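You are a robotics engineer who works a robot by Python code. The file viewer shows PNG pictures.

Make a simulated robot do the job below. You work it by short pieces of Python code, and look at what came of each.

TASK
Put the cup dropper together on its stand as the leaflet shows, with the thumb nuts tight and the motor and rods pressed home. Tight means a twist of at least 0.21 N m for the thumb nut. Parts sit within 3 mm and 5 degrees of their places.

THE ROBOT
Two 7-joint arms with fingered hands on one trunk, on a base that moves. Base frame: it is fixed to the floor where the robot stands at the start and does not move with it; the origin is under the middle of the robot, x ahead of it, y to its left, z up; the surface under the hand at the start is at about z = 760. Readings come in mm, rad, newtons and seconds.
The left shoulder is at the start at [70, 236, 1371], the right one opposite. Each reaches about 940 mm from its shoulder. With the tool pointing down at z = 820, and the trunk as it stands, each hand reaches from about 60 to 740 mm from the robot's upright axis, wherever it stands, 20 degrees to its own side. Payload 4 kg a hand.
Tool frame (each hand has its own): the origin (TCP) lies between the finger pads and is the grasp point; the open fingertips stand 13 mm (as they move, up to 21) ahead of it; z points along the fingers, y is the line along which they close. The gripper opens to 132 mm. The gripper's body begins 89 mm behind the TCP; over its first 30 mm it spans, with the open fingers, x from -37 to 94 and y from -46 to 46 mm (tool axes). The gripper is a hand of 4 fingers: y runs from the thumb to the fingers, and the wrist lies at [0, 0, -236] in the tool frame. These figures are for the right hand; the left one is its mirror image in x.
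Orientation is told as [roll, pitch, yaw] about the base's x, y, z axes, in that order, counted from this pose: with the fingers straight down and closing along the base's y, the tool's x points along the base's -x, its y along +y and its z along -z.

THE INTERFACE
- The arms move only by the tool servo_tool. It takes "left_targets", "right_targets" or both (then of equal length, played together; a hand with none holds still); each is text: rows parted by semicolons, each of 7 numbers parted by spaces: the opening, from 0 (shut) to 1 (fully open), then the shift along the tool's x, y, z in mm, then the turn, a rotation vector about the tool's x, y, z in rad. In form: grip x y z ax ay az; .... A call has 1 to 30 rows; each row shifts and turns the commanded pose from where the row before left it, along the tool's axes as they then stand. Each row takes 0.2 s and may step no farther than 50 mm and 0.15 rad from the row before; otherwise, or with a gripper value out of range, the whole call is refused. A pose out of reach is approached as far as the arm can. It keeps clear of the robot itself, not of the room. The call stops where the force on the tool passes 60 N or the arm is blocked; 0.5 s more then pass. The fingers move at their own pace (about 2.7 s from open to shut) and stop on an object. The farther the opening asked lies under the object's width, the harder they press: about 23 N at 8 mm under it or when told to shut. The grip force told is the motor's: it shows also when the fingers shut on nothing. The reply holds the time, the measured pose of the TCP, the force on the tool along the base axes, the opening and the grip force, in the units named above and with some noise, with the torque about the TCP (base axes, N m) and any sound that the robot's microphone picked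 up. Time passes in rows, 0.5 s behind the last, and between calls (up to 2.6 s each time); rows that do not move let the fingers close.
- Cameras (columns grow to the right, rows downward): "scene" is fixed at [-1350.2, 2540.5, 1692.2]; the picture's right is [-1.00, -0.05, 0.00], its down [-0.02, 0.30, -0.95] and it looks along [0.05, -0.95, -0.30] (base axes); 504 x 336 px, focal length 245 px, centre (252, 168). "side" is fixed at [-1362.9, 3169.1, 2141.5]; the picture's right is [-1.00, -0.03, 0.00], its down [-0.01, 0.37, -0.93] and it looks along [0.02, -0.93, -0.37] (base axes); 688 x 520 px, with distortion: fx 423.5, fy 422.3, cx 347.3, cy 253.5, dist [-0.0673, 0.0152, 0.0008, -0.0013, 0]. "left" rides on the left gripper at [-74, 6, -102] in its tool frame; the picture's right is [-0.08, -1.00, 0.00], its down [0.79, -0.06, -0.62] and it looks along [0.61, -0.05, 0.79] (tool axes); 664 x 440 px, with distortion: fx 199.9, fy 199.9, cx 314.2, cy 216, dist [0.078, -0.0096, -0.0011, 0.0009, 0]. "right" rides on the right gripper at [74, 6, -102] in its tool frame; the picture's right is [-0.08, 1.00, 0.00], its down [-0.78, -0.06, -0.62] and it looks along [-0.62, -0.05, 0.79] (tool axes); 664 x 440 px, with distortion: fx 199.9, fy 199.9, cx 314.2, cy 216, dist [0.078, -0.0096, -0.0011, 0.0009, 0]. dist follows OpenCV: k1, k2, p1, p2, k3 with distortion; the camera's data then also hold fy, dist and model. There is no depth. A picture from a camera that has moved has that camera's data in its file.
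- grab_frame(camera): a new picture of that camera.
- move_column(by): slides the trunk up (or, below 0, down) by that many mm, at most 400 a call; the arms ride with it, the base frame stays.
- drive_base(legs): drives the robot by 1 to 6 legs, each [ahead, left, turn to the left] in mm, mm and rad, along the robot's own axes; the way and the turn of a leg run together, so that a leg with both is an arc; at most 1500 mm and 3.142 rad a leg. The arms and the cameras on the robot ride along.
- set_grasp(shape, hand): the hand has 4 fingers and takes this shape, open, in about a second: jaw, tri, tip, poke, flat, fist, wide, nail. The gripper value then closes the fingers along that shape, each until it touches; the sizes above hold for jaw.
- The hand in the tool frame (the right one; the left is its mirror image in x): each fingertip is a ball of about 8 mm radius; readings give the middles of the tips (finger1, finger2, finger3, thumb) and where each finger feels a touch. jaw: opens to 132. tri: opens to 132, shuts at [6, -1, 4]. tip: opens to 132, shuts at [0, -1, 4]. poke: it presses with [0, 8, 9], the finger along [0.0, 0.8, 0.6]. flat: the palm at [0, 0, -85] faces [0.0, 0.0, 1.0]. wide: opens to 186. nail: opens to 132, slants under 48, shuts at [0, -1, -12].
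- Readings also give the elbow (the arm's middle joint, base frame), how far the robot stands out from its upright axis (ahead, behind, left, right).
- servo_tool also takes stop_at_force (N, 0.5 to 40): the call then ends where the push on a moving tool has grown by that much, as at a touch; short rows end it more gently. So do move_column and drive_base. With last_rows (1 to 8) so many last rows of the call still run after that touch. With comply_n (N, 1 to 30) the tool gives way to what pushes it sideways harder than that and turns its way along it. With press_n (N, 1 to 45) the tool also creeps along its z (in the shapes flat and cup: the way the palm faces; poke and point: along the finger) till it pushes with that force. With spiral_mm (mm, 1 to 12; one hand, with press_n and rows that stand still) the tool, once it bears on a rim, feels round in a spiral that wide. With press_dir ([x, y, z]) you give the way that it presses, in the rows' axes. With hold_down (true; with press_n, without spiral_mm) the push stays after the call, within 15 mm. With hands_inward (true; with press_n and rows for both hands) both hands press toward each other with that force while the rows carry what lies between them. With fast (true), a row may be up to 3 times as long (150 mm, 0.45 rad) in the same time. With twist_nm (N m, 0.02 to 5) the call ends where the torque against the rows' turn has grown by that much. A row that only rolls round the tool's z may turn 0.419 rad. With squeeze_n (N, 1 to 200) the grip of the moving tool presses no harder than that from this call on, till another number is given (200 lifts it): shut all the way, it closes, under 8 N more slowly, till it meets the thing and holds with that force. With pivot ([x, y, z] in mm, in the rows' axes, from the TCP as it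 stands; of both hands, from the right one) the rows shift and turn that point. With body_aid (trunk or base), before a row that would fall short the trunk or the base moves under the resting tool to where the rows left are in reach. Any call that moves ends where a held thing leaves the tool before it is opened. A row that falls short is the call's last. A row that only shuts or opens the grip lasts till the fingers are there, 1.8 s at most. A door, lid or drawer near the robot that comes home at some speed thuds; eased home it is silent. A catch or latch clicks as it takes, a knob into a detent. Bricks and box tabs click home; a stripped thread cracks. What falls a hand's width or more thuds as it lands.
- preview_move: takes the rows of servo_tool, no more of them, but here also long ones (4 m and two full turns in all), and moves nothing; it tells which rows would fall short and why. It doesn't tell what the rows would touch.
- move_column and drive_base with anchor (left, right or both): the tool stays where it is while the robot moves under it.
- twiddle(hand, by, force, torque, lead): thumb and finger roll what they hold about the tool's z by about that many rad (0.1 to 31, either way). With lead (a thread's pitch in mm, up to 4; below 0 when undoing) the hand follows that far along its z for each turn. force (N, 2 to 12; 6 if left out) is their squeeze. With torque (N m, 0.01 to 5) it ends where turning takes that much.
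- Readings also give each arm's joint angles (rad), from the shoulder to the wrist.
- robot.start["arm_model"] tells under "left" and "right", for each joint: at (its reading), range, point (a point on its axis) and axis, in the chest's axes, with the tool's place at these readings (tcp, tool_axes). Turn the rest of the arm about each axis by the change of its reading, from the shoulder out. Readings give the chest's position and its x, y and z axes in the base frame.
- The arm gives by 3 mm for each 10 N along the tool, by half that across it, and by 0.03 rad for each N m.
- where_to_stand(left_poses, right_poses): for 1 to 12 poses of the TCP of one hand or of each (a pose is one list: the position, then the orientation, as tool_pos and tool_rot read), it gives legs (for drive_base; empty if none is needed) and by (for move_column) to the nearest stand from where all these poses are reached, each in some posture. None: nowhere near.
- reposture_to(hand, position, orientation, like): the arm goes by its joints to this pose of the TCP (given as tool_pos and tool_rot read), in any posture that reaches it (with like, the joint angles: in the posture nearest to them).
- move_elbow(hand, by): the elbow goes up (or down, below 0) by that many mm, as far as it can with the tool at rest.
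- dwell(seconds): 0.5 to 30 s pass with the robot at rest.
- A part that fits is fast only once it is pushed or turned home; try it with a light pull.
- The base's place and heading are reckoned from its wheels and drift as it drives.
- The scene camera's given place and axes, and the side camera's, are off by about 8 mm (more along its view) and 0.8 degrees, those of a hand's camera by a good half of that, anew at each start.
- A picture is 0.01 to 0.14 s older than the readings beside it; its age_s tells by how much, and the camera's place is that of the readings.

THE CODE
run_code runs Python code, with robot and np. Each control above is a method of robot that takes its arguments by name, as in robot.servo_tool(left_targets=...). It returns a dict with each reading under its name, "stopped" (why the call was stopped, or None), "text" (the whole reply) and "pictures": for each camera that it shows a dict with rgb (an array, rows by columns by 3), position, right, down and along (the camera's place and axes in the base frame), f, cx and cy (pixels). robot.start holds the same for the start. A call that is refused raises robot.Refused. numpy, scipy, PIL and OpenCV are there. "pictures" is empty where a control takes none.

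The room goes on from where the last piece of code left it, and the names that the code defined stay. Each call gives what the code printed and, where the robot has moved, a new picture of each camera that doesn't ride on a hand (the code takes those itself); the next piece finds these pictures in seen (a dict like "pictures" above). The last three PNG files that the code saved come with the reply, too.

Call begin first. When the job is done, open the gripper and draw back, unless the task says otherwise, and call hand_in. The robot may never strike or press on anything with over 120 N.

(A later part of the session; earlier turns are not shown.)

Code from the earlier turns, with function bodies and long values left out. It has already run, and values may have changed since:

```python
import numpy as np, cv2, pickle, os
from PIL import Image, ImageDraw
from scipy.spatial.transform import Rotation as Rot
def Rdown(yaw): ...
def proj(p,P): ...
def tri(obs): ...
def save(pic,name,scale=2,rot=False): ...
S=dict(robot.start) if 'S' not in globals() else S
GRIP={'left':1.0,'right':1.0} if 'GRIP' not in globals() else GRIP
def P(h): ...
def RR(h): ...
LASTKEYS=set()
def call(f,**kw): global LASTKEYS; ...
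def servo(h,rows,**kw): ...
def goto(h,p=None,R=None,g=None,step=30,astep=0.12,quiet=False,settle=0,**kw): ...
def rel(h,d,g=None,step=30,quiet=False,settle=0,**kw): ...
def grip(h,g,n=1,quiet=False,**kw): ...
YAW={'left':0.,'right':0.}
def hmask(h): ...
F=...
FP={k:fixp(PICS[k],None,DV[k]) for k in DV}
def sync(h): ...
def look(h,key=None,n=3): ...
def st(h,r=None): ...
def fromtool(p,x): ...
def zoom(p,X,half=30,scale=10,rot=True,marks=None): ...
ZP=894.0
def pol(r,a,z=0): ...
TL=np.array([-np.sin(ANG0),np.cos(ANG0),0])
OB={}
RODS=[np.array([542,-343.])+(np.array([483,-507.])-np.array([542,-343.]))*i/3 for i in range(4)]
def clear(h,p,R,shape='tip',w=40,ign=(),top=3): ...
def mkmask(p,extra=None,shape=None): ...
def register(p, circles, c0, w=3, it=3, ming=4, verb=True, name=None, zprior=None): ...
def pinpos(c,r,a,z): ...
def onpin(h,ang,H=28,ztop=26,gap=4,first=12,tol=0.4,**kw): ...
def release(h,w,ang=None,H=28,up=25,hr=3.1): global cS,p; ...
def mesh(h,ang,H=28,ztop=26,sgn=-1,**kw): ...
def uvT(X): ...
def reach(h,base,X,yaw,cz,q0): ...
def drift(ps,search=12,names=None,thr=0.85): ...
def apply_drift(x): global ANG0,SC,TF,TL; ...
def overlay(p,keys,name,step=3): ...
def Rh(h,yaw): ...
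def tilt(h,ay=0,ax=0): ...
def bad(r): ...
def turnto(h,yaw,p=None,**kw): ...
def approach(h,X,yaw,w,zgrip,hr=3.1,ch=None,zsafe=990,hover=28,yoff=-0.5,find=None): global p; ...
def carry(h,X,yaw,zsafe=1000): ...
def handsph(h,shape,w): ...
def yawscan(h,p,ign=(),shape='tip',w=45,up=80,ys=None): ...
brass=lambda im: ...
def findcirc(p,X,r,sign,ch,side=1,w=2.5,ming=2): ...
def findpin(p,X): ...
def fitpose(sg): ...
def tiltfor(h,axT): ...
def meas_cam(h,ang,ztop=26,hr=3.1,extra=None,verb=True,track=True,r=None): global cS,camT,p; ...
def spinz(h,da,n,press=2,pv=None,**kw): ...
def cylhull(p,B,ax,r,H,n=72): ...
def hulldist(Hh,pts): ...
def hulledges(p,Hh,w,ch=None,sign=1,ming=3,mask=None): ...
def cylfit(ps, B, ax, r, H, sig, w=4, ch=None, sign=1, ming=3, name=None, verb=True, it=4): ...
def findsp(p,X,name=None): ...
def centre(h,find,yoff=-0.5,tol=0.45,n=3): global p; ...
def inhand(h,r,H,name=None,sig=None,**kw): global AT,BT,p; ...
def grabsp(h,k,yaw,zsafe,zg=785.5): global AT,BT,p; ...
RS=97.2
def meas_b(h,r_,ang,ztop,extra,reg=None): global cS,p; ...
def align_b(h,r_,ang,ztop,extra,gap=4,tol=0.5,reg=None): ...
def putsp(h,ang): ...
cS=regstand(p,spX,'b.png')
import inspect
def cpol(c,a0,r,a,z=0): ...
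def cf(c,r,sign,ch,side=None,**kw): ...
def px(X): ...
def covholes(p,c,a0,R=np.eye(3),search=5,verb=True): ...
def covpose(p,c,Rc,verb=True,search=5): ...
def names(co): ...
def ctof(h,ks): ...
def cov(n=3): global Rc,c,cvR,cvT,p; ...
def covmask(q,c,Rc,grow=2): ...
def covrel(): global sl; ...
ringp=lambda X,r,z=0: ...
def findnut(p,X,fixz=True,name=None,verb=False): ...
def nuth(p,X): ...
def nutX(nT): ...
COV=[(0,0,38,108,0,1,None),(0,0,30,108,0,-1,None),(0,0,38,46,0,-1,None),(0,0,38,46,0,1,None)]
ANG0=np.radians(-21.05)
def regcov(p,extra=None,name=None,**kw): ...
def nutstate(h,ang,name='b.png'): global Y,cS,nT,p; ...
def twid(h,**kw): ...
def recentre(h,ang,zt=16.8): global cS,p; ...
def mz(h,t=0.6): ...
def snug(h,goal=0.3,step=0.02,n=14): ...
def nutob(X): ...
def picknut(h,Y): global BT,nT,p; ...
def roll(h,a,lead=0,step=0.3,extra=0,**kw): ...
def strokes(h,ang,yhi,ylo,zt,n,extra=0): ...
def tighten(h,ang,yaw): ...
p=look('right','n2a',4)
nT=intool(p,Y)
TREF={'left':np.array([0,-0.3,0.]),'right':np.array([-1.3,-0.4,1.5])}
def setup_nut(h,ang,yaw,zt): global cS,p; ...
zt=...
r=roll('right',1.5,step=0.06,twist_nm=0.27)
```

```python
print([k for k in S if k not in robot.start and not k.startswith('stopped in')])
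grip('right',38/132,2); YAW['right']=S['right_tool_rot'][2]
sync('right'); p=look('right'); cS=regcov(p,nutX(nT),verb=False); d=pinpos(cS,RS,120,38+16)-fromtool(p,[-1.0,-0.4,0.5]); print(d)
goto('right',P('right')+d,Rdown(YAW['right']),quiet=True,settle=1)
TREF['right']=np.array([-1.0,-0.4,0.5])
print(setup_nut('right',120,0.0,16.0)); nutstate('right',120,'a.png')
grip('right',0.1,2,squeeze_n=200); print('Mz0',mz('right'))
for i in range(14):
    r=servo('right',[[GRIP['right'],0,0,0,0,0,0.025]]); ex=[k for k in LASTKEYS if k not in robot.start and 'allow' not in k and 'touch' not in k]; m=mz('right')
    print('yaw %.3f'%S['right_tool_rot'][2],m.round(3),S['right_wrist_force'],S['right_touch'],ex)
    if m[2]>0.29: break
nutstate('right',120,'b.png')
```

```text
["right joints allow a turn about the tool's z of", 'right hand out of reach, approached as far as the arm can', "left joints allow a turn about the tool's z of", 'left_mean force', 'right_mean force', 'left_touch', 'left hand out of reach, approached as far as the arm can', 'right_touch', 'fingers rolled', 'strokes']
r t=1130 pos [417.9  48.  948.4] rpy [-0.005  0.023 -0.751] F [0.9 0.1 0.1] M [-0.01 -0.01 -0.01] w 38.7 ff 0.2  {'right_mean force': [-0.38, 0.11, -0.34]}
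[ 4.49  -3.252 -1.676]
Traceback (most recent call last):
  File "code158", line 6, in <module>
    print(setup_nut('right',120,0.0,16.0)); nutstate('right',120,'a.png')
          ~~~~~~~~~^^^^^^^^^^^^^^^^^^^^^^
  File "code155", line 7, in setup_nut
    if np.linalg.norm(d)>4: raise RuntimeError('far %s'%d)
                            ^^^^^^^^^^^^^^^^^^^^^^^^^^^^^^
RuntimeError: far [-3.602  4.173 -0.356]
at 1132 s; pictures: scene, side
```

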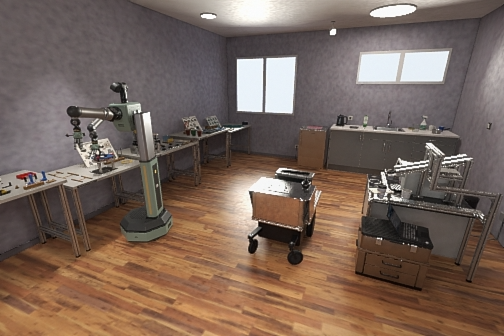

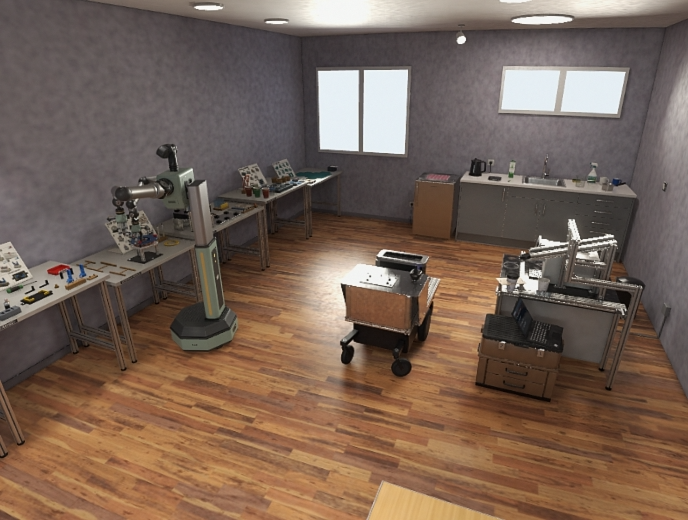

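```python
def centre_nut(h,ang,yaw,zt,n=4):
    global p,cS
    for i in range(n):
        p=look(h); cS=regcov(p,nutX(nT),verb=False); d=pinpos(cS,RS,ang,38+zt)-fromtool(p,TREF[h]); e=Rot.from_matrix(RR(h).T@Rdown(yaw)).as_rotvec()
        print('d',d.round(2),'e',e.round(3))
        if np.linalg.norm(d)<0.9 and np.linalg.norm(e)<0.011: break
        goto(h,P(h)+d,Rdown(yaw),quiet=True,settle=1); roll(h,-0.1); roll(h,0.1)
    YAW[h]=yaw
centre_nut('right',120,0.0,16.0); nutstate('right',120,'a.png')
grip('right',0.1,2,squeeze_n=200); print('Mz0',mz('right'))
for i in range(14):
    r=servo('right',[[GRIP['right'],0,0,0,0,0,0.025]]); ex=[k for k in LASTKEYS if k not in robot.start and 'allow' not in k and 'touch' not in k]; m=mz('right')
    print('yaw %.3f'%S['right_tool_rot'][2],m.round(3),S['right_wrist_force'],S['right_touch'],ex)
    if m[2]>0.29: break
nutstate('right',120,'b.png')
```

```text
d [-3.59  4.18 -0.35] e [-0.005  0.011 -0.02 ]
d [-0.24 -0.33  0.23] e [-0.001 -0.004 -0.004]
nut top over cover (on axis) 17.61 side 0.37 | TCP over cover 16.29 | stud axis in tool [-0.77 -0.72 -1.32] q 0.48
r t=1136 pos [420.5  45.3 945.4] rpy [-0.002  0.004 -0.001] F [-0.9  0.1  0.3] M [0.01 0.01 0.12] w 22.5 ff 22.8  {'right_touch': [None, [-0.9, 13.5, 4.3], None, [0.8, -15.2, 3.2]], 'right_mean force': [-0.17, 0.14, 0.42]}
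Mz0 [0.04  0.007 0.14 ]
yaw -0.023 [0.028 0.01  0.1  ] [0.3, 0.7, -0.5] [None, [0.5, 13.5, 4.1], None, [1.0, -15.4, 3.3]] []
yaw -0.045 [0.028 0.003 0.09 ] [-3.5, -0.7, 0.0] [None, [0.0, 13.0, 4.2], None, [0.4, -15.5, 3.3]] []
yaw -0.070 [0.038 0.002 0.045] [0.1, 0.2, -0.4] [None, [0.7, 13.5, 3.4], None, [-1.4, -15.1, 2.8]] []
yaw -0.098 [0.005 0.008 0.032] [0.5, -0.6, 0.1] [None, [-0.5, 12.7, 4.7], None, [-1.2, -14.8, 3.1]] []
yaw -0.125 [ 0.038  0.005 -0.015] [-1.2, -0.7, -0.1] [None, [0.7, 13.0, 3.8], None, [-1.5, -15.7, 2.8]] []
yaw -0.149 [0.05  0.    0.035] [-1.3, 0.0, 0.5] [None, [0.4, 13.2, 3.8], None, [-1.4, -15.2, 3.5]] []
yaw -0.173 [ 0.018 -0.01   0.09 ] [-0.7, -0.1, 0.5] [None, [0.6, 13.1, 4.7], None, [-0.8, -15.2, 3.3]] []
yaw -0.196 [ 0.022 -0.     0.11 ] [0.1, -1.3, 0.3] [None, [-0.2, 13.0, 3.8], None, [0.2, -15.5, 2.8]] []
yaw -0.219 [ 0.022 -0.002  0.13 ] [0.1, 0.4, 0.1] [None, [-0.1, 12.9, 3.4], None, [0.5, -15.2, 2.9]] []
yaw -0.248 [0.032 0.003 0.175] [-0.1, -0.3, 0.2] [None, [0.4, 13.6, 3.8], None, [-0.6, -14.6, 3.2]] []
yaw -0.271 [ 0.032 -0.002  0.158] [-0.6, -0.7, 1.0] [None, [0.3, 12.8, 3.9], None, [-0.4, -13.5, 3.4]] []
yaw -0.292 [0.02  0.005 0.178] [-0.3, 0.0, 1.2] [None, [-0.7, 13.4, 3.9], None, [0.9, -13.3, 2.9]] []
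yaw -0.319 [ 0.032 -0.008  0.198] [-0.7, -0.5, 1.0] [None, [0.2, 12.8, 4.3], None, [0.7, -13.6, 3.0]] []
yaw -0.348 [ 0.025 -0.002  0.23 ] [0.4, -0.3, 0.2] [None, [-0.5, 12.9, 3.7], None, [0.5, -15.1, 2.4]] []
nut top over cover (on axis) 17.59 side 0.57 | TCP over cover 15.90 | stud axis in tool [-0.16 -0.68 -1.68] q 0.26
at 1165 s; pictures: scene, side, a.png, b.png
```

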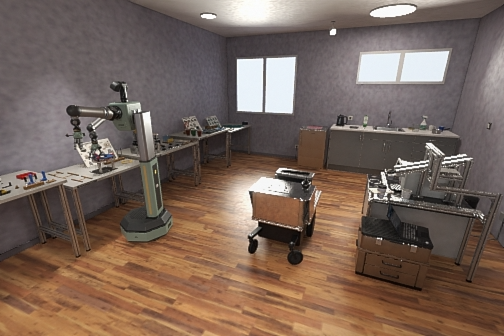

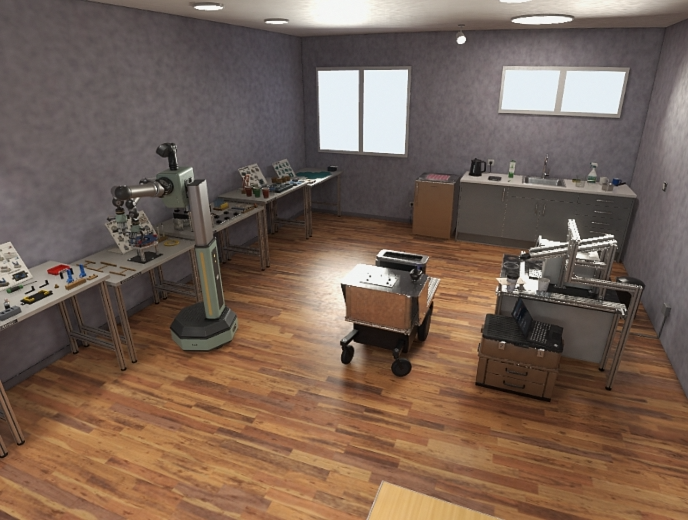

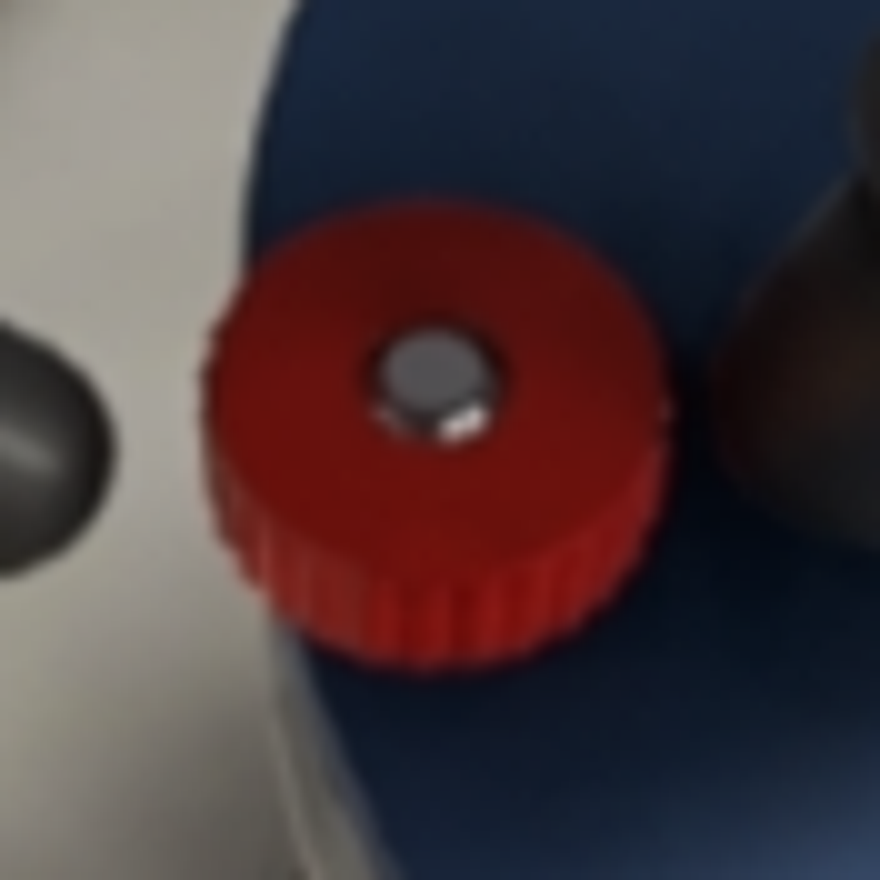

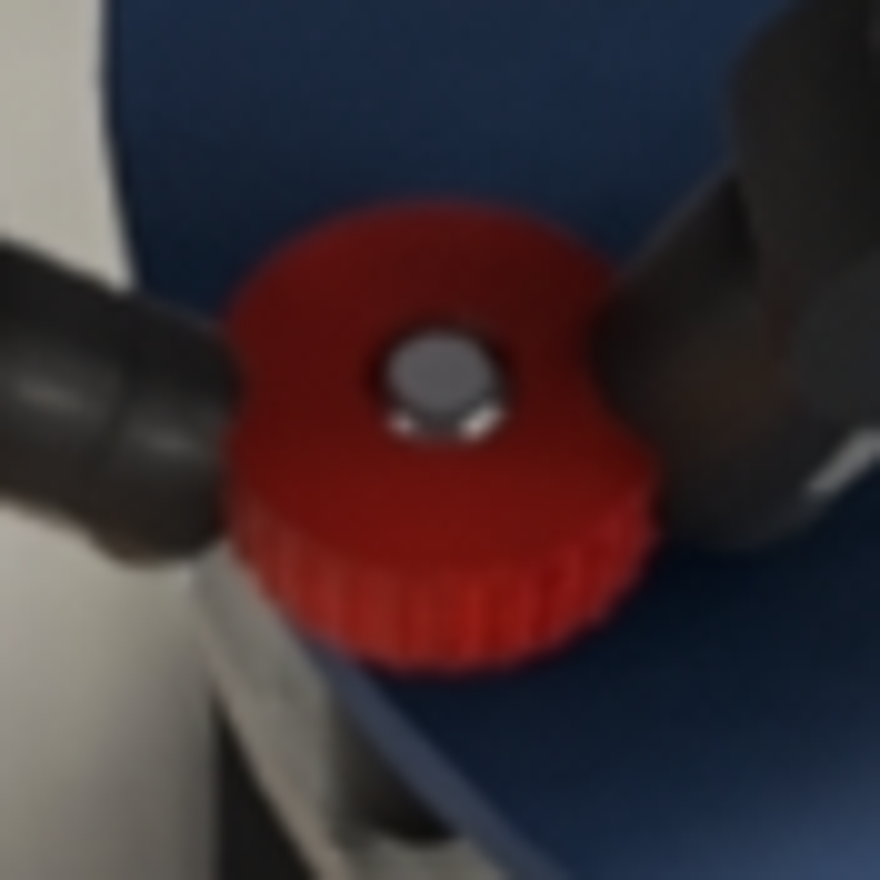

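```python
for i in range(10):
    r=servo('right',[[GRIP['right'],0,0,0,0,0,0.025]]); ex=[k for k in LASTKEYS if k not in robot.start and 'allow' not in k and 'touch' not in k]; m=mz('right')
    print('yaw %.3f'%S['right_tool_rot'][2],m.round(3),S['right_wrist_force'],S['right_touch'],ex)
    if m[2]>0.31: break
print(S['right_fingertips'])
nutstate('right',120,'b.png')
```

```text
yaw -0.367 [0.05  0.002 0.235] [2.0, 0.3, -0.4] [None, [0.4, 12.9, 4.3], None, [0.1, -14.2, 3.0]] []
yaw -0.393 [ 0.025 -0.01   0.242] [-0.2, -0.3, -0.6] [None, [0.7, 12.5, 4.0], None, [-0.2, -14.0, 2.4]] []
yaw -0.418 [ 0.038 -0.002  0.293] [-0.2, -0.3, 0.3] [None, [-0.4, 13.8, 3.7], None, [0.2, -14.4, 3.1]] []
yaw -0.443 [ 0.04  -0.002  0.298] [-1.0, -0.8, 0.0] [None, [-0.7, 13.4, 4.6], None, [-0.1, -15.4, 3.0]] []
yaw -0.463 [ 0.05  -0.005  0.345] [1.4, -0.4, -0.3] [None, [-0.7, 12.8, 4.8], None, [1.3, -14.5, 1.9]] []
[[22.2, 76.6, 4.2], [0.5, 17.1, 3.9], [-23.9, 76.7, 4.3], [-0.2, -18.0, 2.6]]
nut top over cover (on axis) 16.49 side 0.11 | TCP over cover 15.62 | stud axis in tool [-0.53 -0.39 -0.87] q 0.32
at 1173 s; pictures: scene, side, b.png
```

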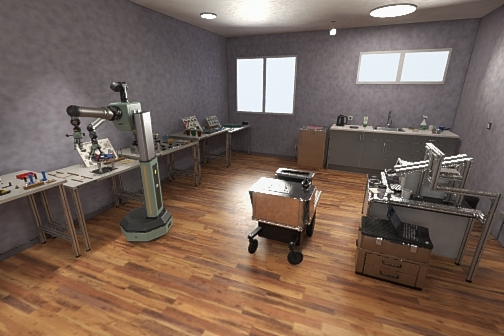

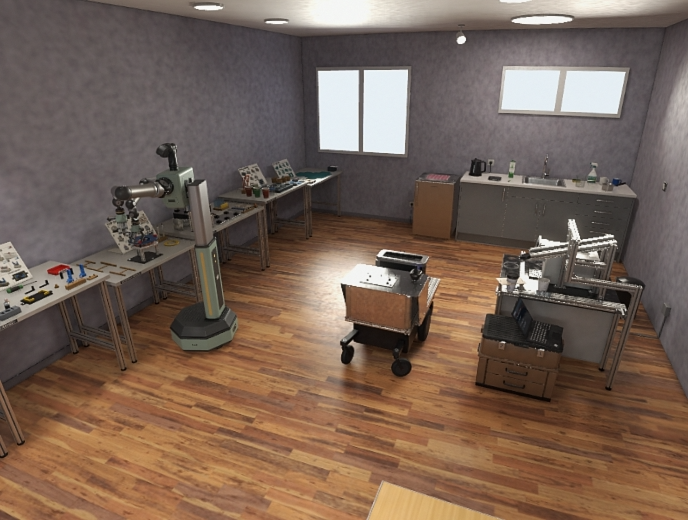

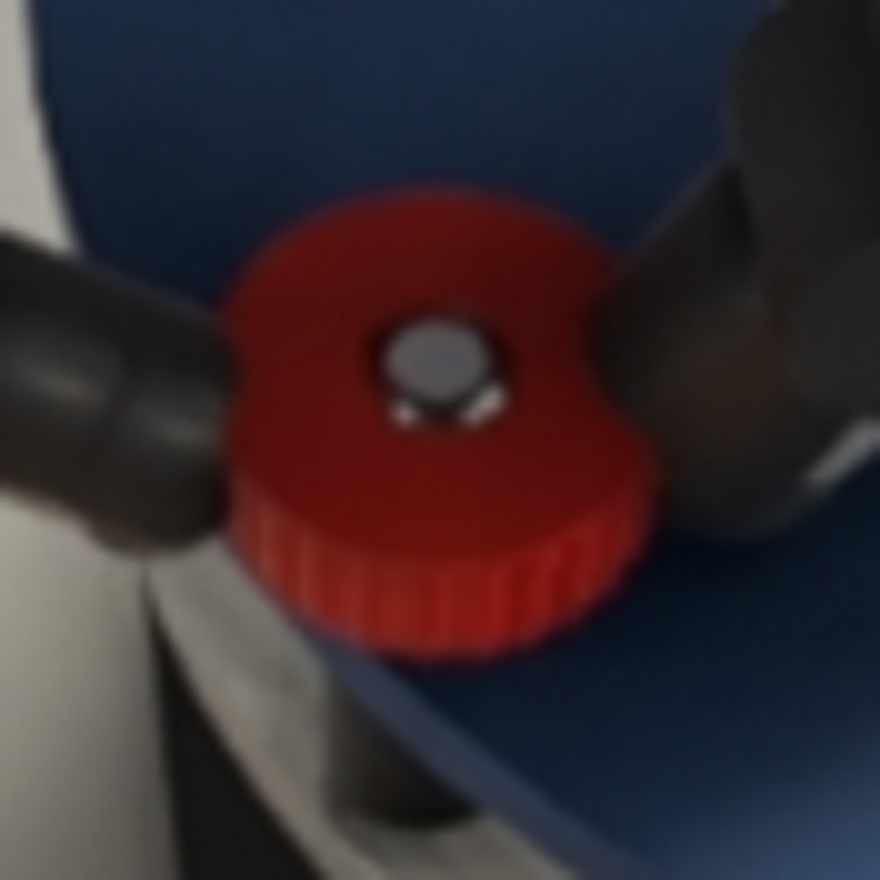

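```python
grip('right',44/132,3); YAW['right']=S['right_tool_rot'][2]
sync('right'); r=rel('right',[0,0,60],step=12)
OB['n2']=nutob(pol(RS,120,ZP+38+16)); F.pop('n2')
MO=np.array([OB['motor'][:,0].mean(),OB['motor'][:,1].mean(),835]); print(MO,RODS)
r=turnto('right',0.2,[440,-120,1010],quiet=True); p=look('right','sock2',4); save(p,'b.png',rot=True)
r=turnto('right',-0.35,[470,-265,1000],quiet=True); sync('right')
X=np.array([490,-262,870.]); print(clear('right',X,Rh('right',-0.35),'tip',44))
r=goto('right',X,Rh('right',-0.35),step=15,settle=1); p=look('right','mo1',5); save(p,'a.png',rot=True)
Image.fromarray(zoom(p,MO-[0,0,25],45,10)).save('c.png')
```

```text
r t=1175 pos [421.5  43.5 947. ] rpy [-0.002 -0.003 -0.473] F [ 0.6 -0.7  0.3] M [ 0.01  0.   -0.01] w 43.6 ff 0.0  {'right_mean force': [0.13, -0.03, -0.01]}
r t=1176 pos [ 422.    45.2 1007.1] rpy [-0.002 -0.003 -0.474] F [ 1.4 -0.6 -0.2] M [0.01 0.01 0.02] w 43.6 ff 0.0  
[ 566.226 -287.498  835.   ] [array([ 544.575, -342.637]), array([ 525.255, -397.427]), array([ 505.935, -452.217]), array([ 486.615, -507.007])]
[(7.8, 'plate'), (22.2, 'cover'), (33.4, 'ring')]
r t=1182 pos [ 491.  -260.   873.6] rpy [-0.003  0.    -0.343] F [-0.4 -1.1  0.7] M [-0.01 -0.01 -0.01] w 43.6 ff 0.1
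at 1182 s; pictures: scene, side, b.png, a.png, c.png
```

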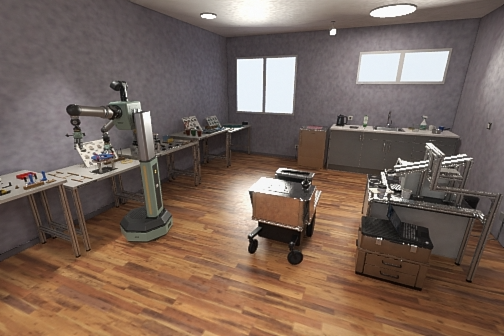

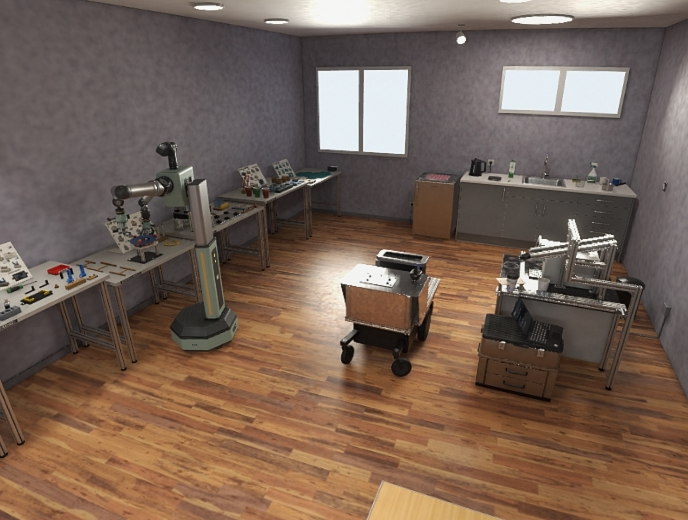

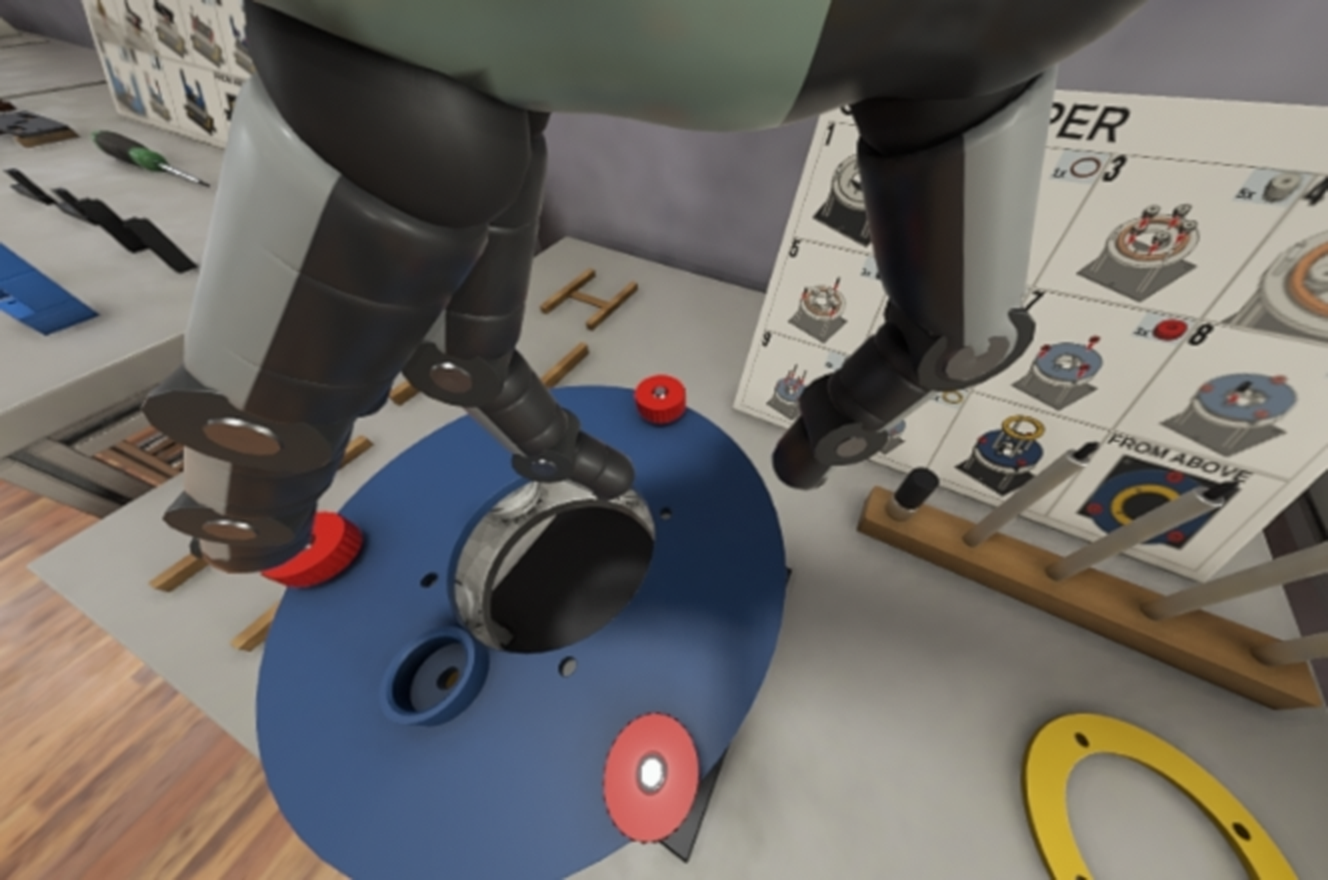

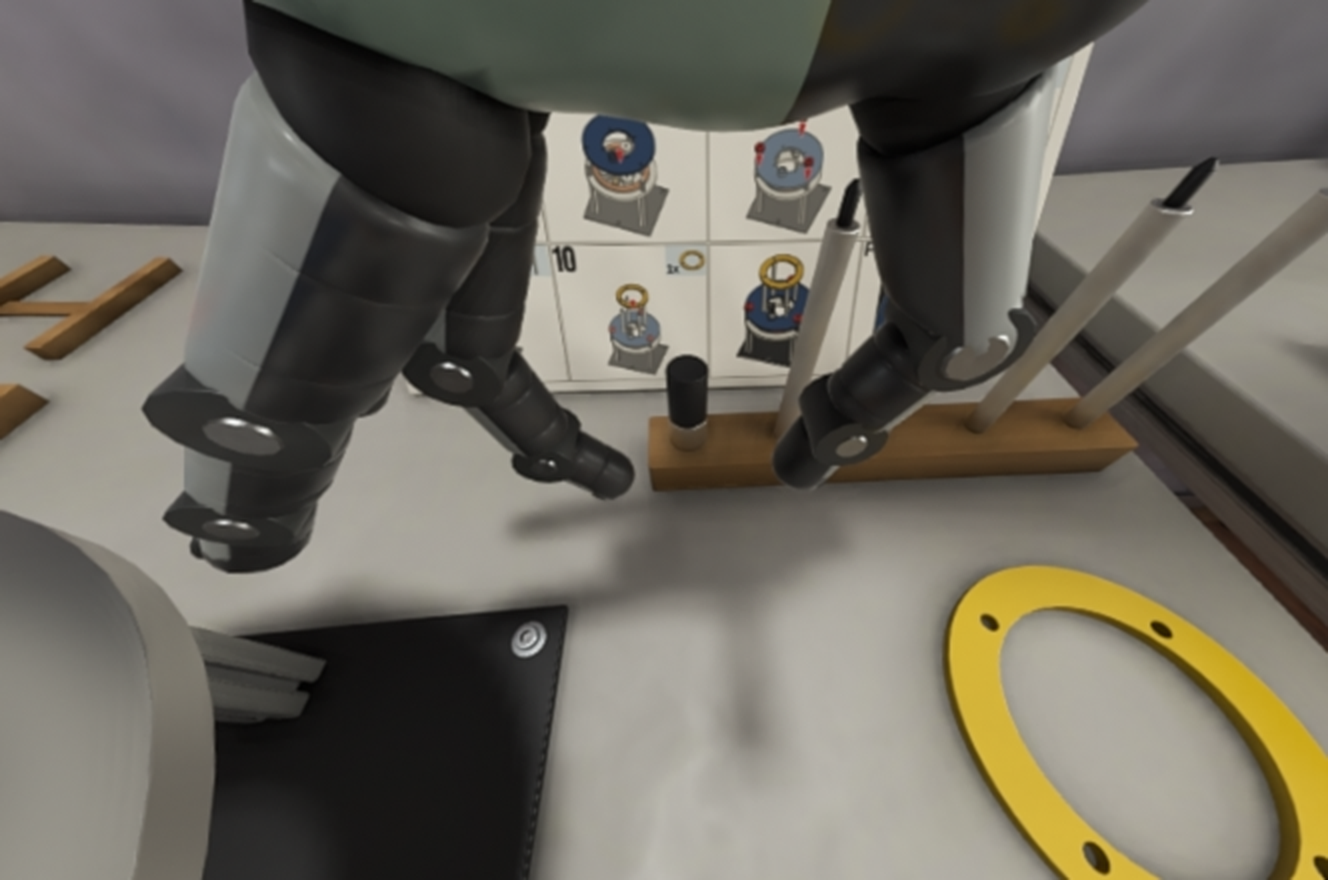

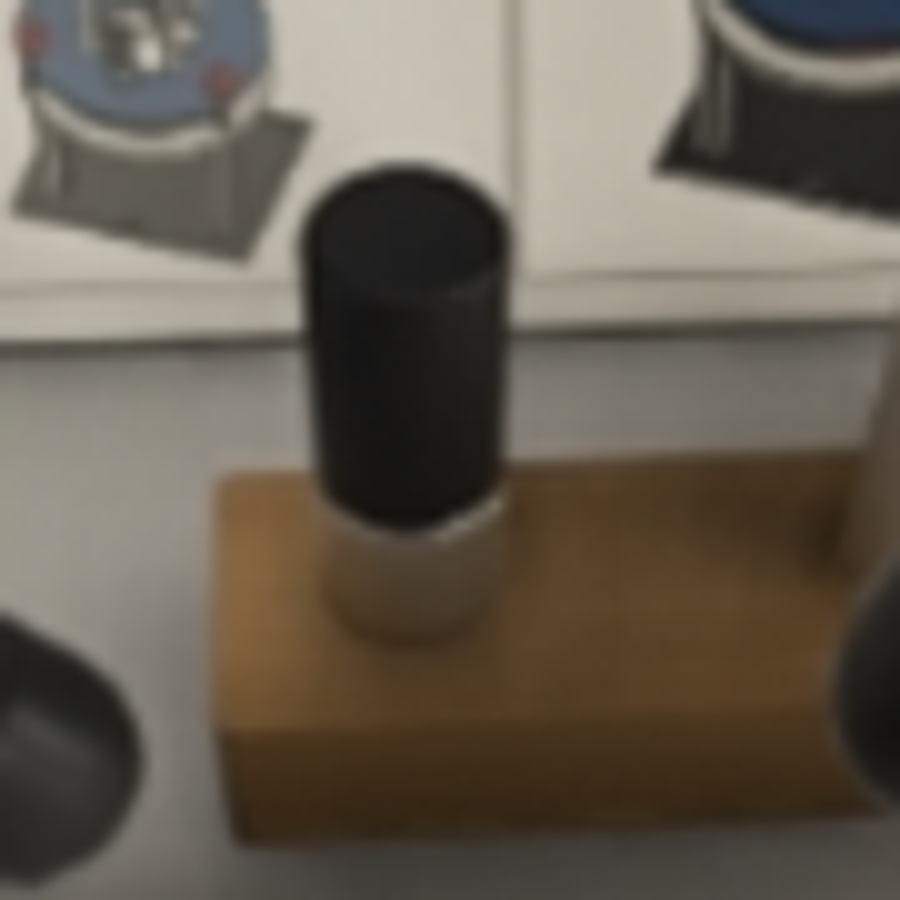

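```python
qs=[FP[k] for k in('mo1','d2','d3','sock2')]
for q_ in qs: mkmask(q_)
B_,ax_,r_,H_=cylfit(qs,[565,-287,800],[0,0,1],11,38,[5,5,5,.001,.001,2,5],w=5,sign=1,name='a.png')
B_,ax_,r_,H_=cylfit(qs,B_,[0,0,1],r_,H_,[5,5,5,.001,.001,2,5],w=2.5,sign=1,name='a.png')
ims=[]
for q_ in qs:
    T_=B_+[0,0,H_]
    ims.append(zoom(q_,B_+[0,0,8],40,6,marks=np.vstack([ringp(T_,r_)[::2],ringp(B_,r_)[::2],ringp(B_,12,-22)[::2]])))
Image.fromarray(np.vstack([np.hstack(ims[:2]),np.hstack(ims[2:])])).save('b.png')
ims=[]
for k_ in('sock1','sock2','d2','cv_on'):
    q_=FP[k_]
    if k_=='cv_on': c_=register(q_,COV,[432.2,-58,894],w=1.8); a0_=np.radians(-21.05)
    else: c_=regcov(q_); a0_=ANG0
    T_=cpol(c_,a0_,60,180,38)
    ims.append(zoom(q_,T_+[0,0,8],40,6,marks=np.vstack([ringp(T_,14.5,17)[::2],ringp(T_,11.5,17)[::2],ringp(T_,14.5,0)[::2],ringp(T_,3,0)[::4]])))
Image.fromarray(np.vstack([np.hstack(ims[:2]),np.hstack(ims[2:])])).save('c.png')
```

```text
cyl B [ 565.67 -284.34  809.27] axis [-0. -0.  1.] r 10.53 H 31.90 n [99, 114, 71, 66] med px 0.30
cyl B [ 565.67 -284.34  809.29] axis [-0. -0.  1.] r 10.53 H 31.89 n [99, 114, 71, 66] med px 0.29
reg [438.93 -54.2  891.99] n [86, 15, 35] med 0.12
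reg [437.49 -52.81 892.57] n [126, 32, 37] med 0.10
reg [438.77 -52.32 892.08] n [131, 36, 33, 40] med 0.15
reg [432.17 -57.99 893.92] n [138, 25, 34, 41] med 0.13
Traceback (most recent call last):
  File "code162", line 17, in <module>
    Image.fromarray(np.vstack([np.hstack(ims[:2]),np.hstack(ims[2:])])).save('c.png')
                               ~~~~~~~~~^^^^^^^^^
ValueError: all the input array dimensions except for the concatenation axis must match exactly, but along dimension 0, the array at index 0 has size 474 and the array at index 1 has size 480
at 1182 s; pictures: a.png, b.png
```

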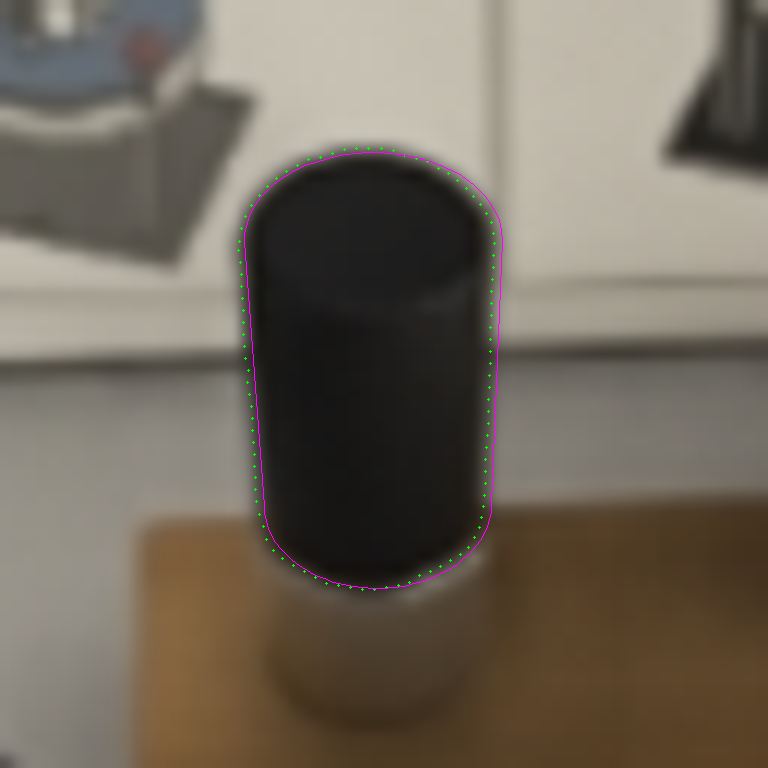

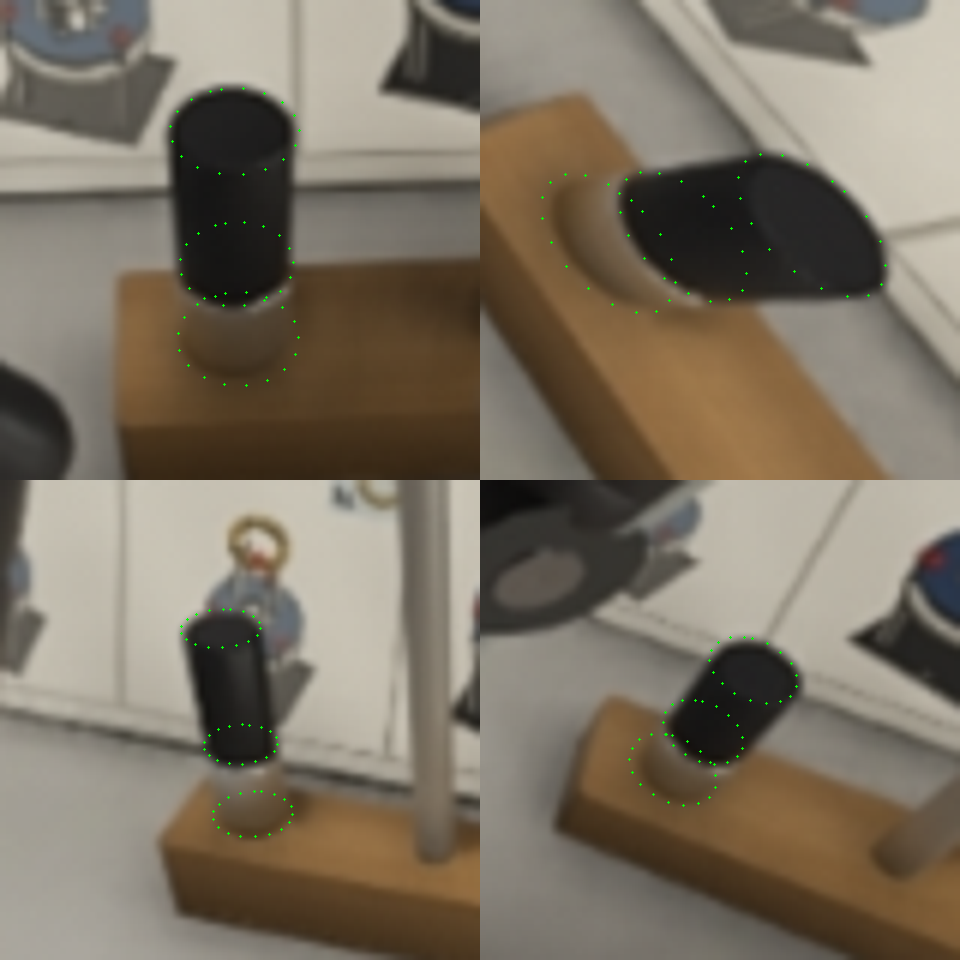

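```python
MB=B_.copy(); MR,MH=r_,H_
def tile(ims,name,n=2):
    ims=[cv2.resize(np.ascontiguousarray(i),(480,480)) for i in ims]
    while len(ims)%n: ims.append(ims[0]*0)
    Image.fromarray(np.vstack([np.hstack(ims[i:i+n]) for i in range(0,len(ims),n)])).save(name)
tile(ims,'c.png')
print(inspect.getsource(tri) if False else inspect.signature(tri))
# rods: body silhouettes
ims=[]
for i in range(4):
    for q_ in (FP['mo1'],FP['sock2'],FP['d3']):
        X=np.r_[RODS[i],900]; uv=proj(q_,X)[0]
        if 20<uv[0]<644 and 20<uv[1]<420: ims.append(zoom(q_,X,30,8,marks=np.array([np.r_[RODS[i],z] for z in(880,890,900,910,920,930)])))
        else: ims.append(np.zeros((480,480,3),np.uint8))
tile(ims,'b.png',3)
```

```text
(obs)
at 1182 s; pictures: c.png, b.png
```

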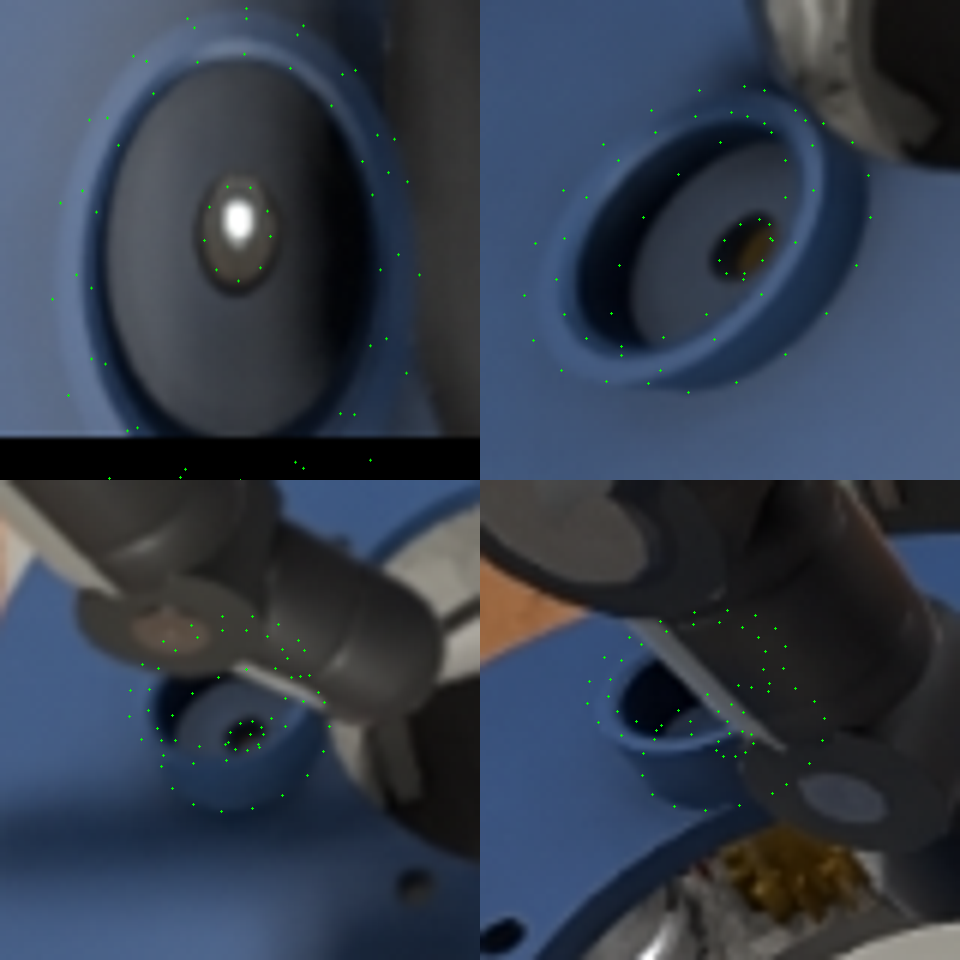

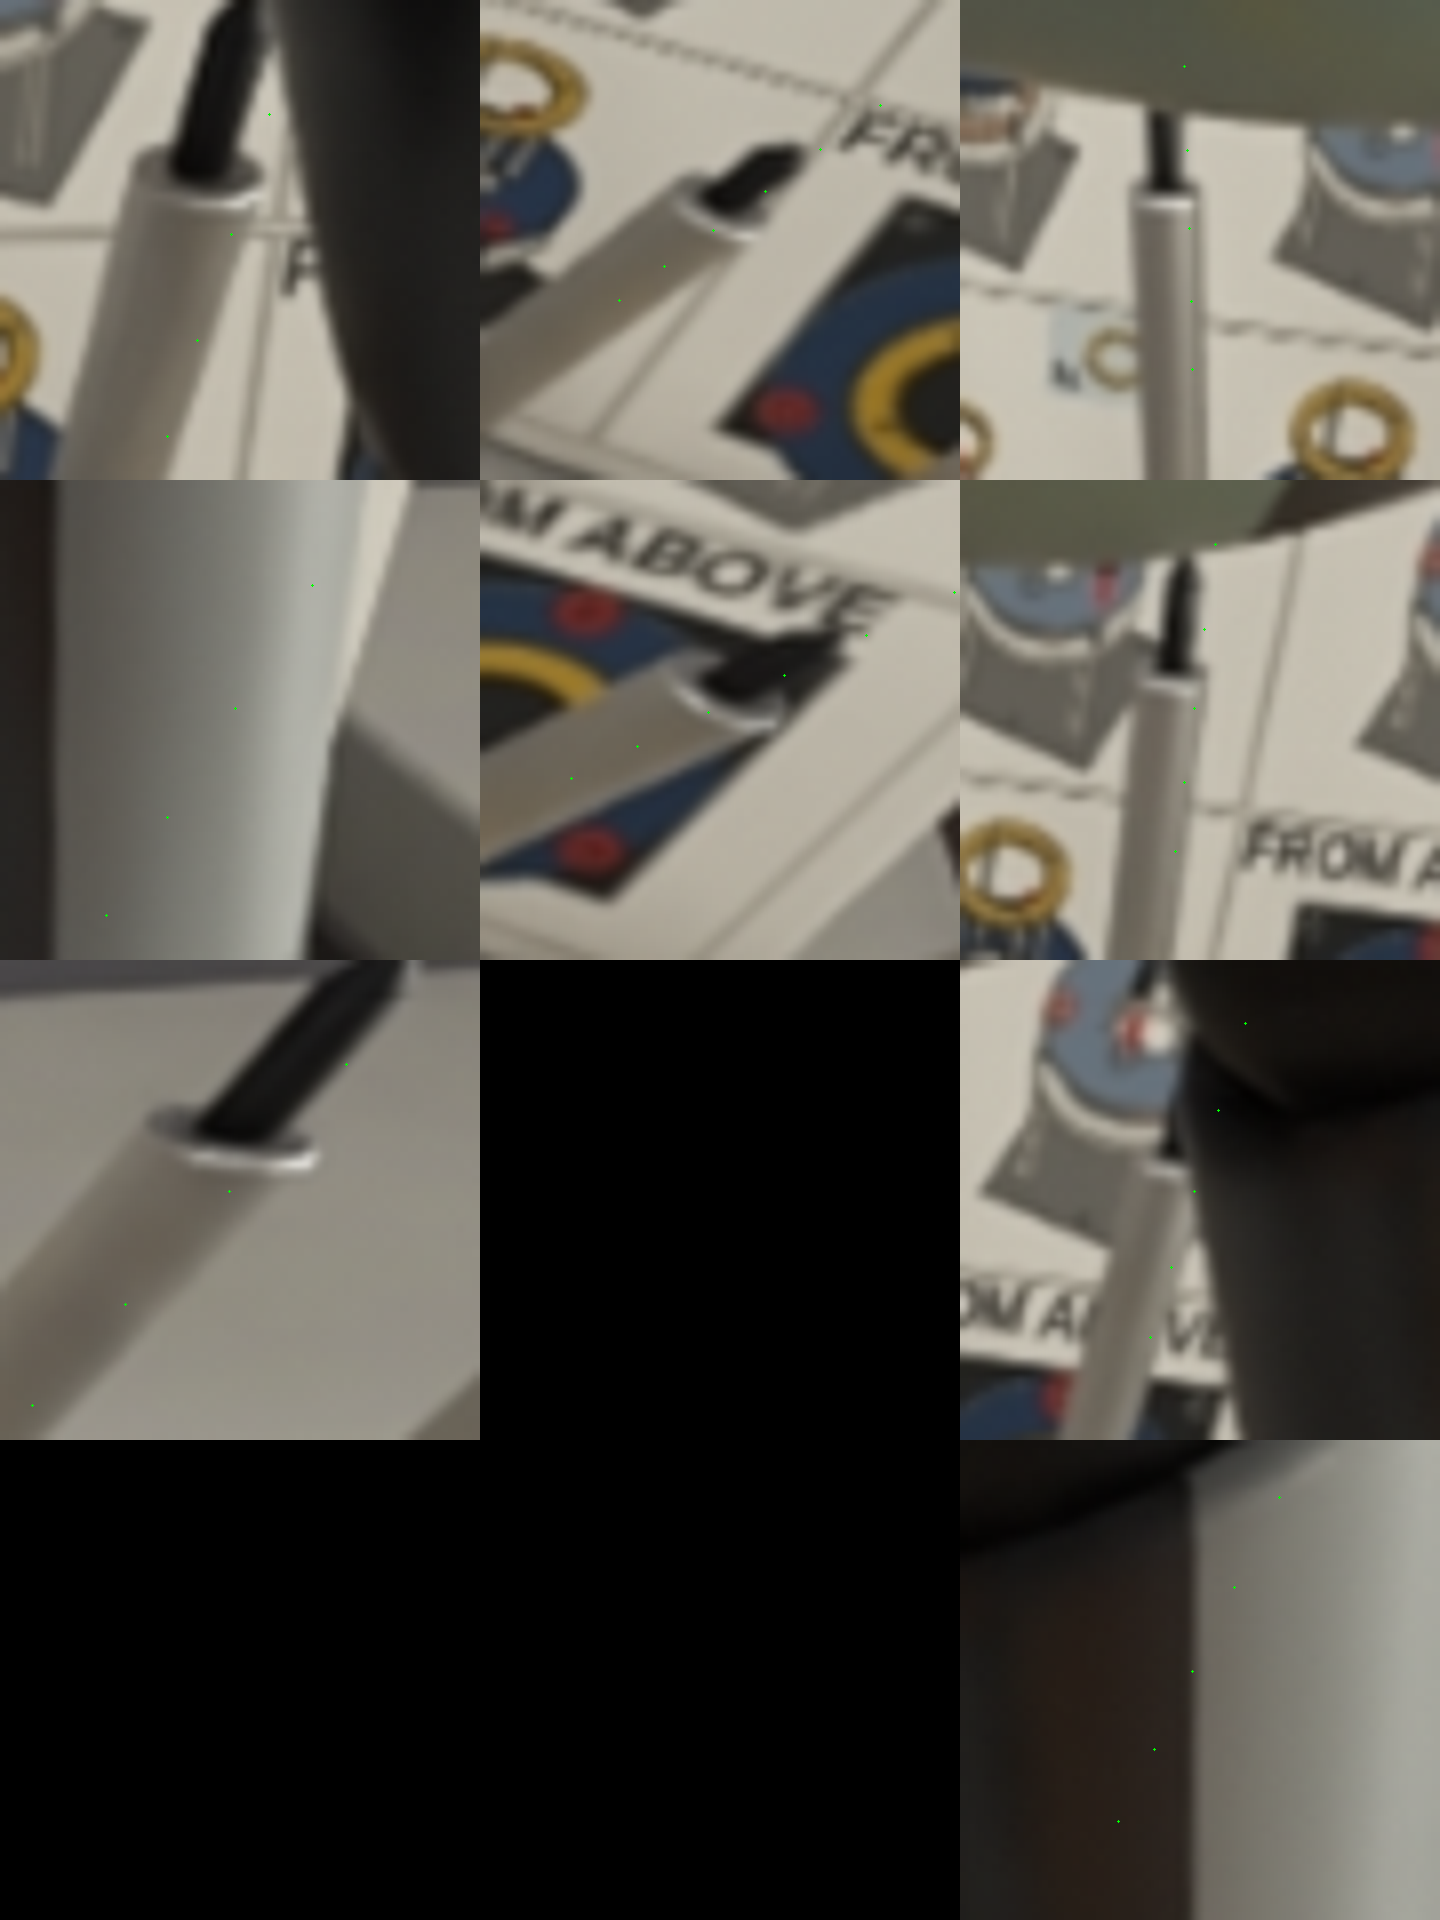

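```python
sync('right'); X=P('right')-12*TL; print(clear('right',X,RR('right'),'tip',44))
goto('right',X,quiet=True,step=6); goto('right',X+[0,0,130],quiet=True,step=15)
r=call('set_grasp',shape='tri',hand='right'); print(S['right_fingertips'])
for w_ in(40,22,10,0):
    grip('right',w_/132,2,quiet=True,squeeze_n=5); print(w_,S['right_gripper_width'],S['right_fingertips'])
    if w_==10: p=look('right'); save(p,'c.png',rot=True)
r=call('set_grasp',shape='jaw',hand='right'); GRIP['right']=1.0
sync('right'); r=turnto('right',-0.35,[470,-400,960],quiet=True,settle=1); p=look('right','rd1',4); save(p,'a.png',rot=True)
r=turnto('right',0.5,[480,-430,965],quiet=True,settle=1); p=look('right','rd2',4); save(p,'b.png',rot=True)
```

```text
[(13.7, 'plate'), (26.8, 'cover'), (38.8, 'ring')]
[[23.5, 74.8, 4.4], [-0.4, 70.8, 6.9], [-22.7, 103.4, -12.3], [-0.5, -73.8, 5.2]]
40 40.2 [[22.7, 27.7, 4.8], [0.0, 28.2, 5.4], [-22.7, 103.4, -12.3], [0.2, -30.0, 3.8]]
22 23.1 [[23.2, 17.5, 5.1], [0.6, 18.8, 5.5], [-23.4, 101.7, -10.9], [0.7, -19.2, 2.7]]
10 9.9 [[23.2, 12.6, 5.9], [-0.3, 13.1, 5.1], [-22.1, 98.8, -8.9], [0.1, -15.0, 4.3]]
0 0.0 [[22.6, 1.3, 4.3], [-0.6, 8.0, 5.3], [-22.1, 91.0, -1.1], [0.2, -5.9, 3.7]]
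at 1198 s; pictures: scene, side, c.png, a.png, b.png
```

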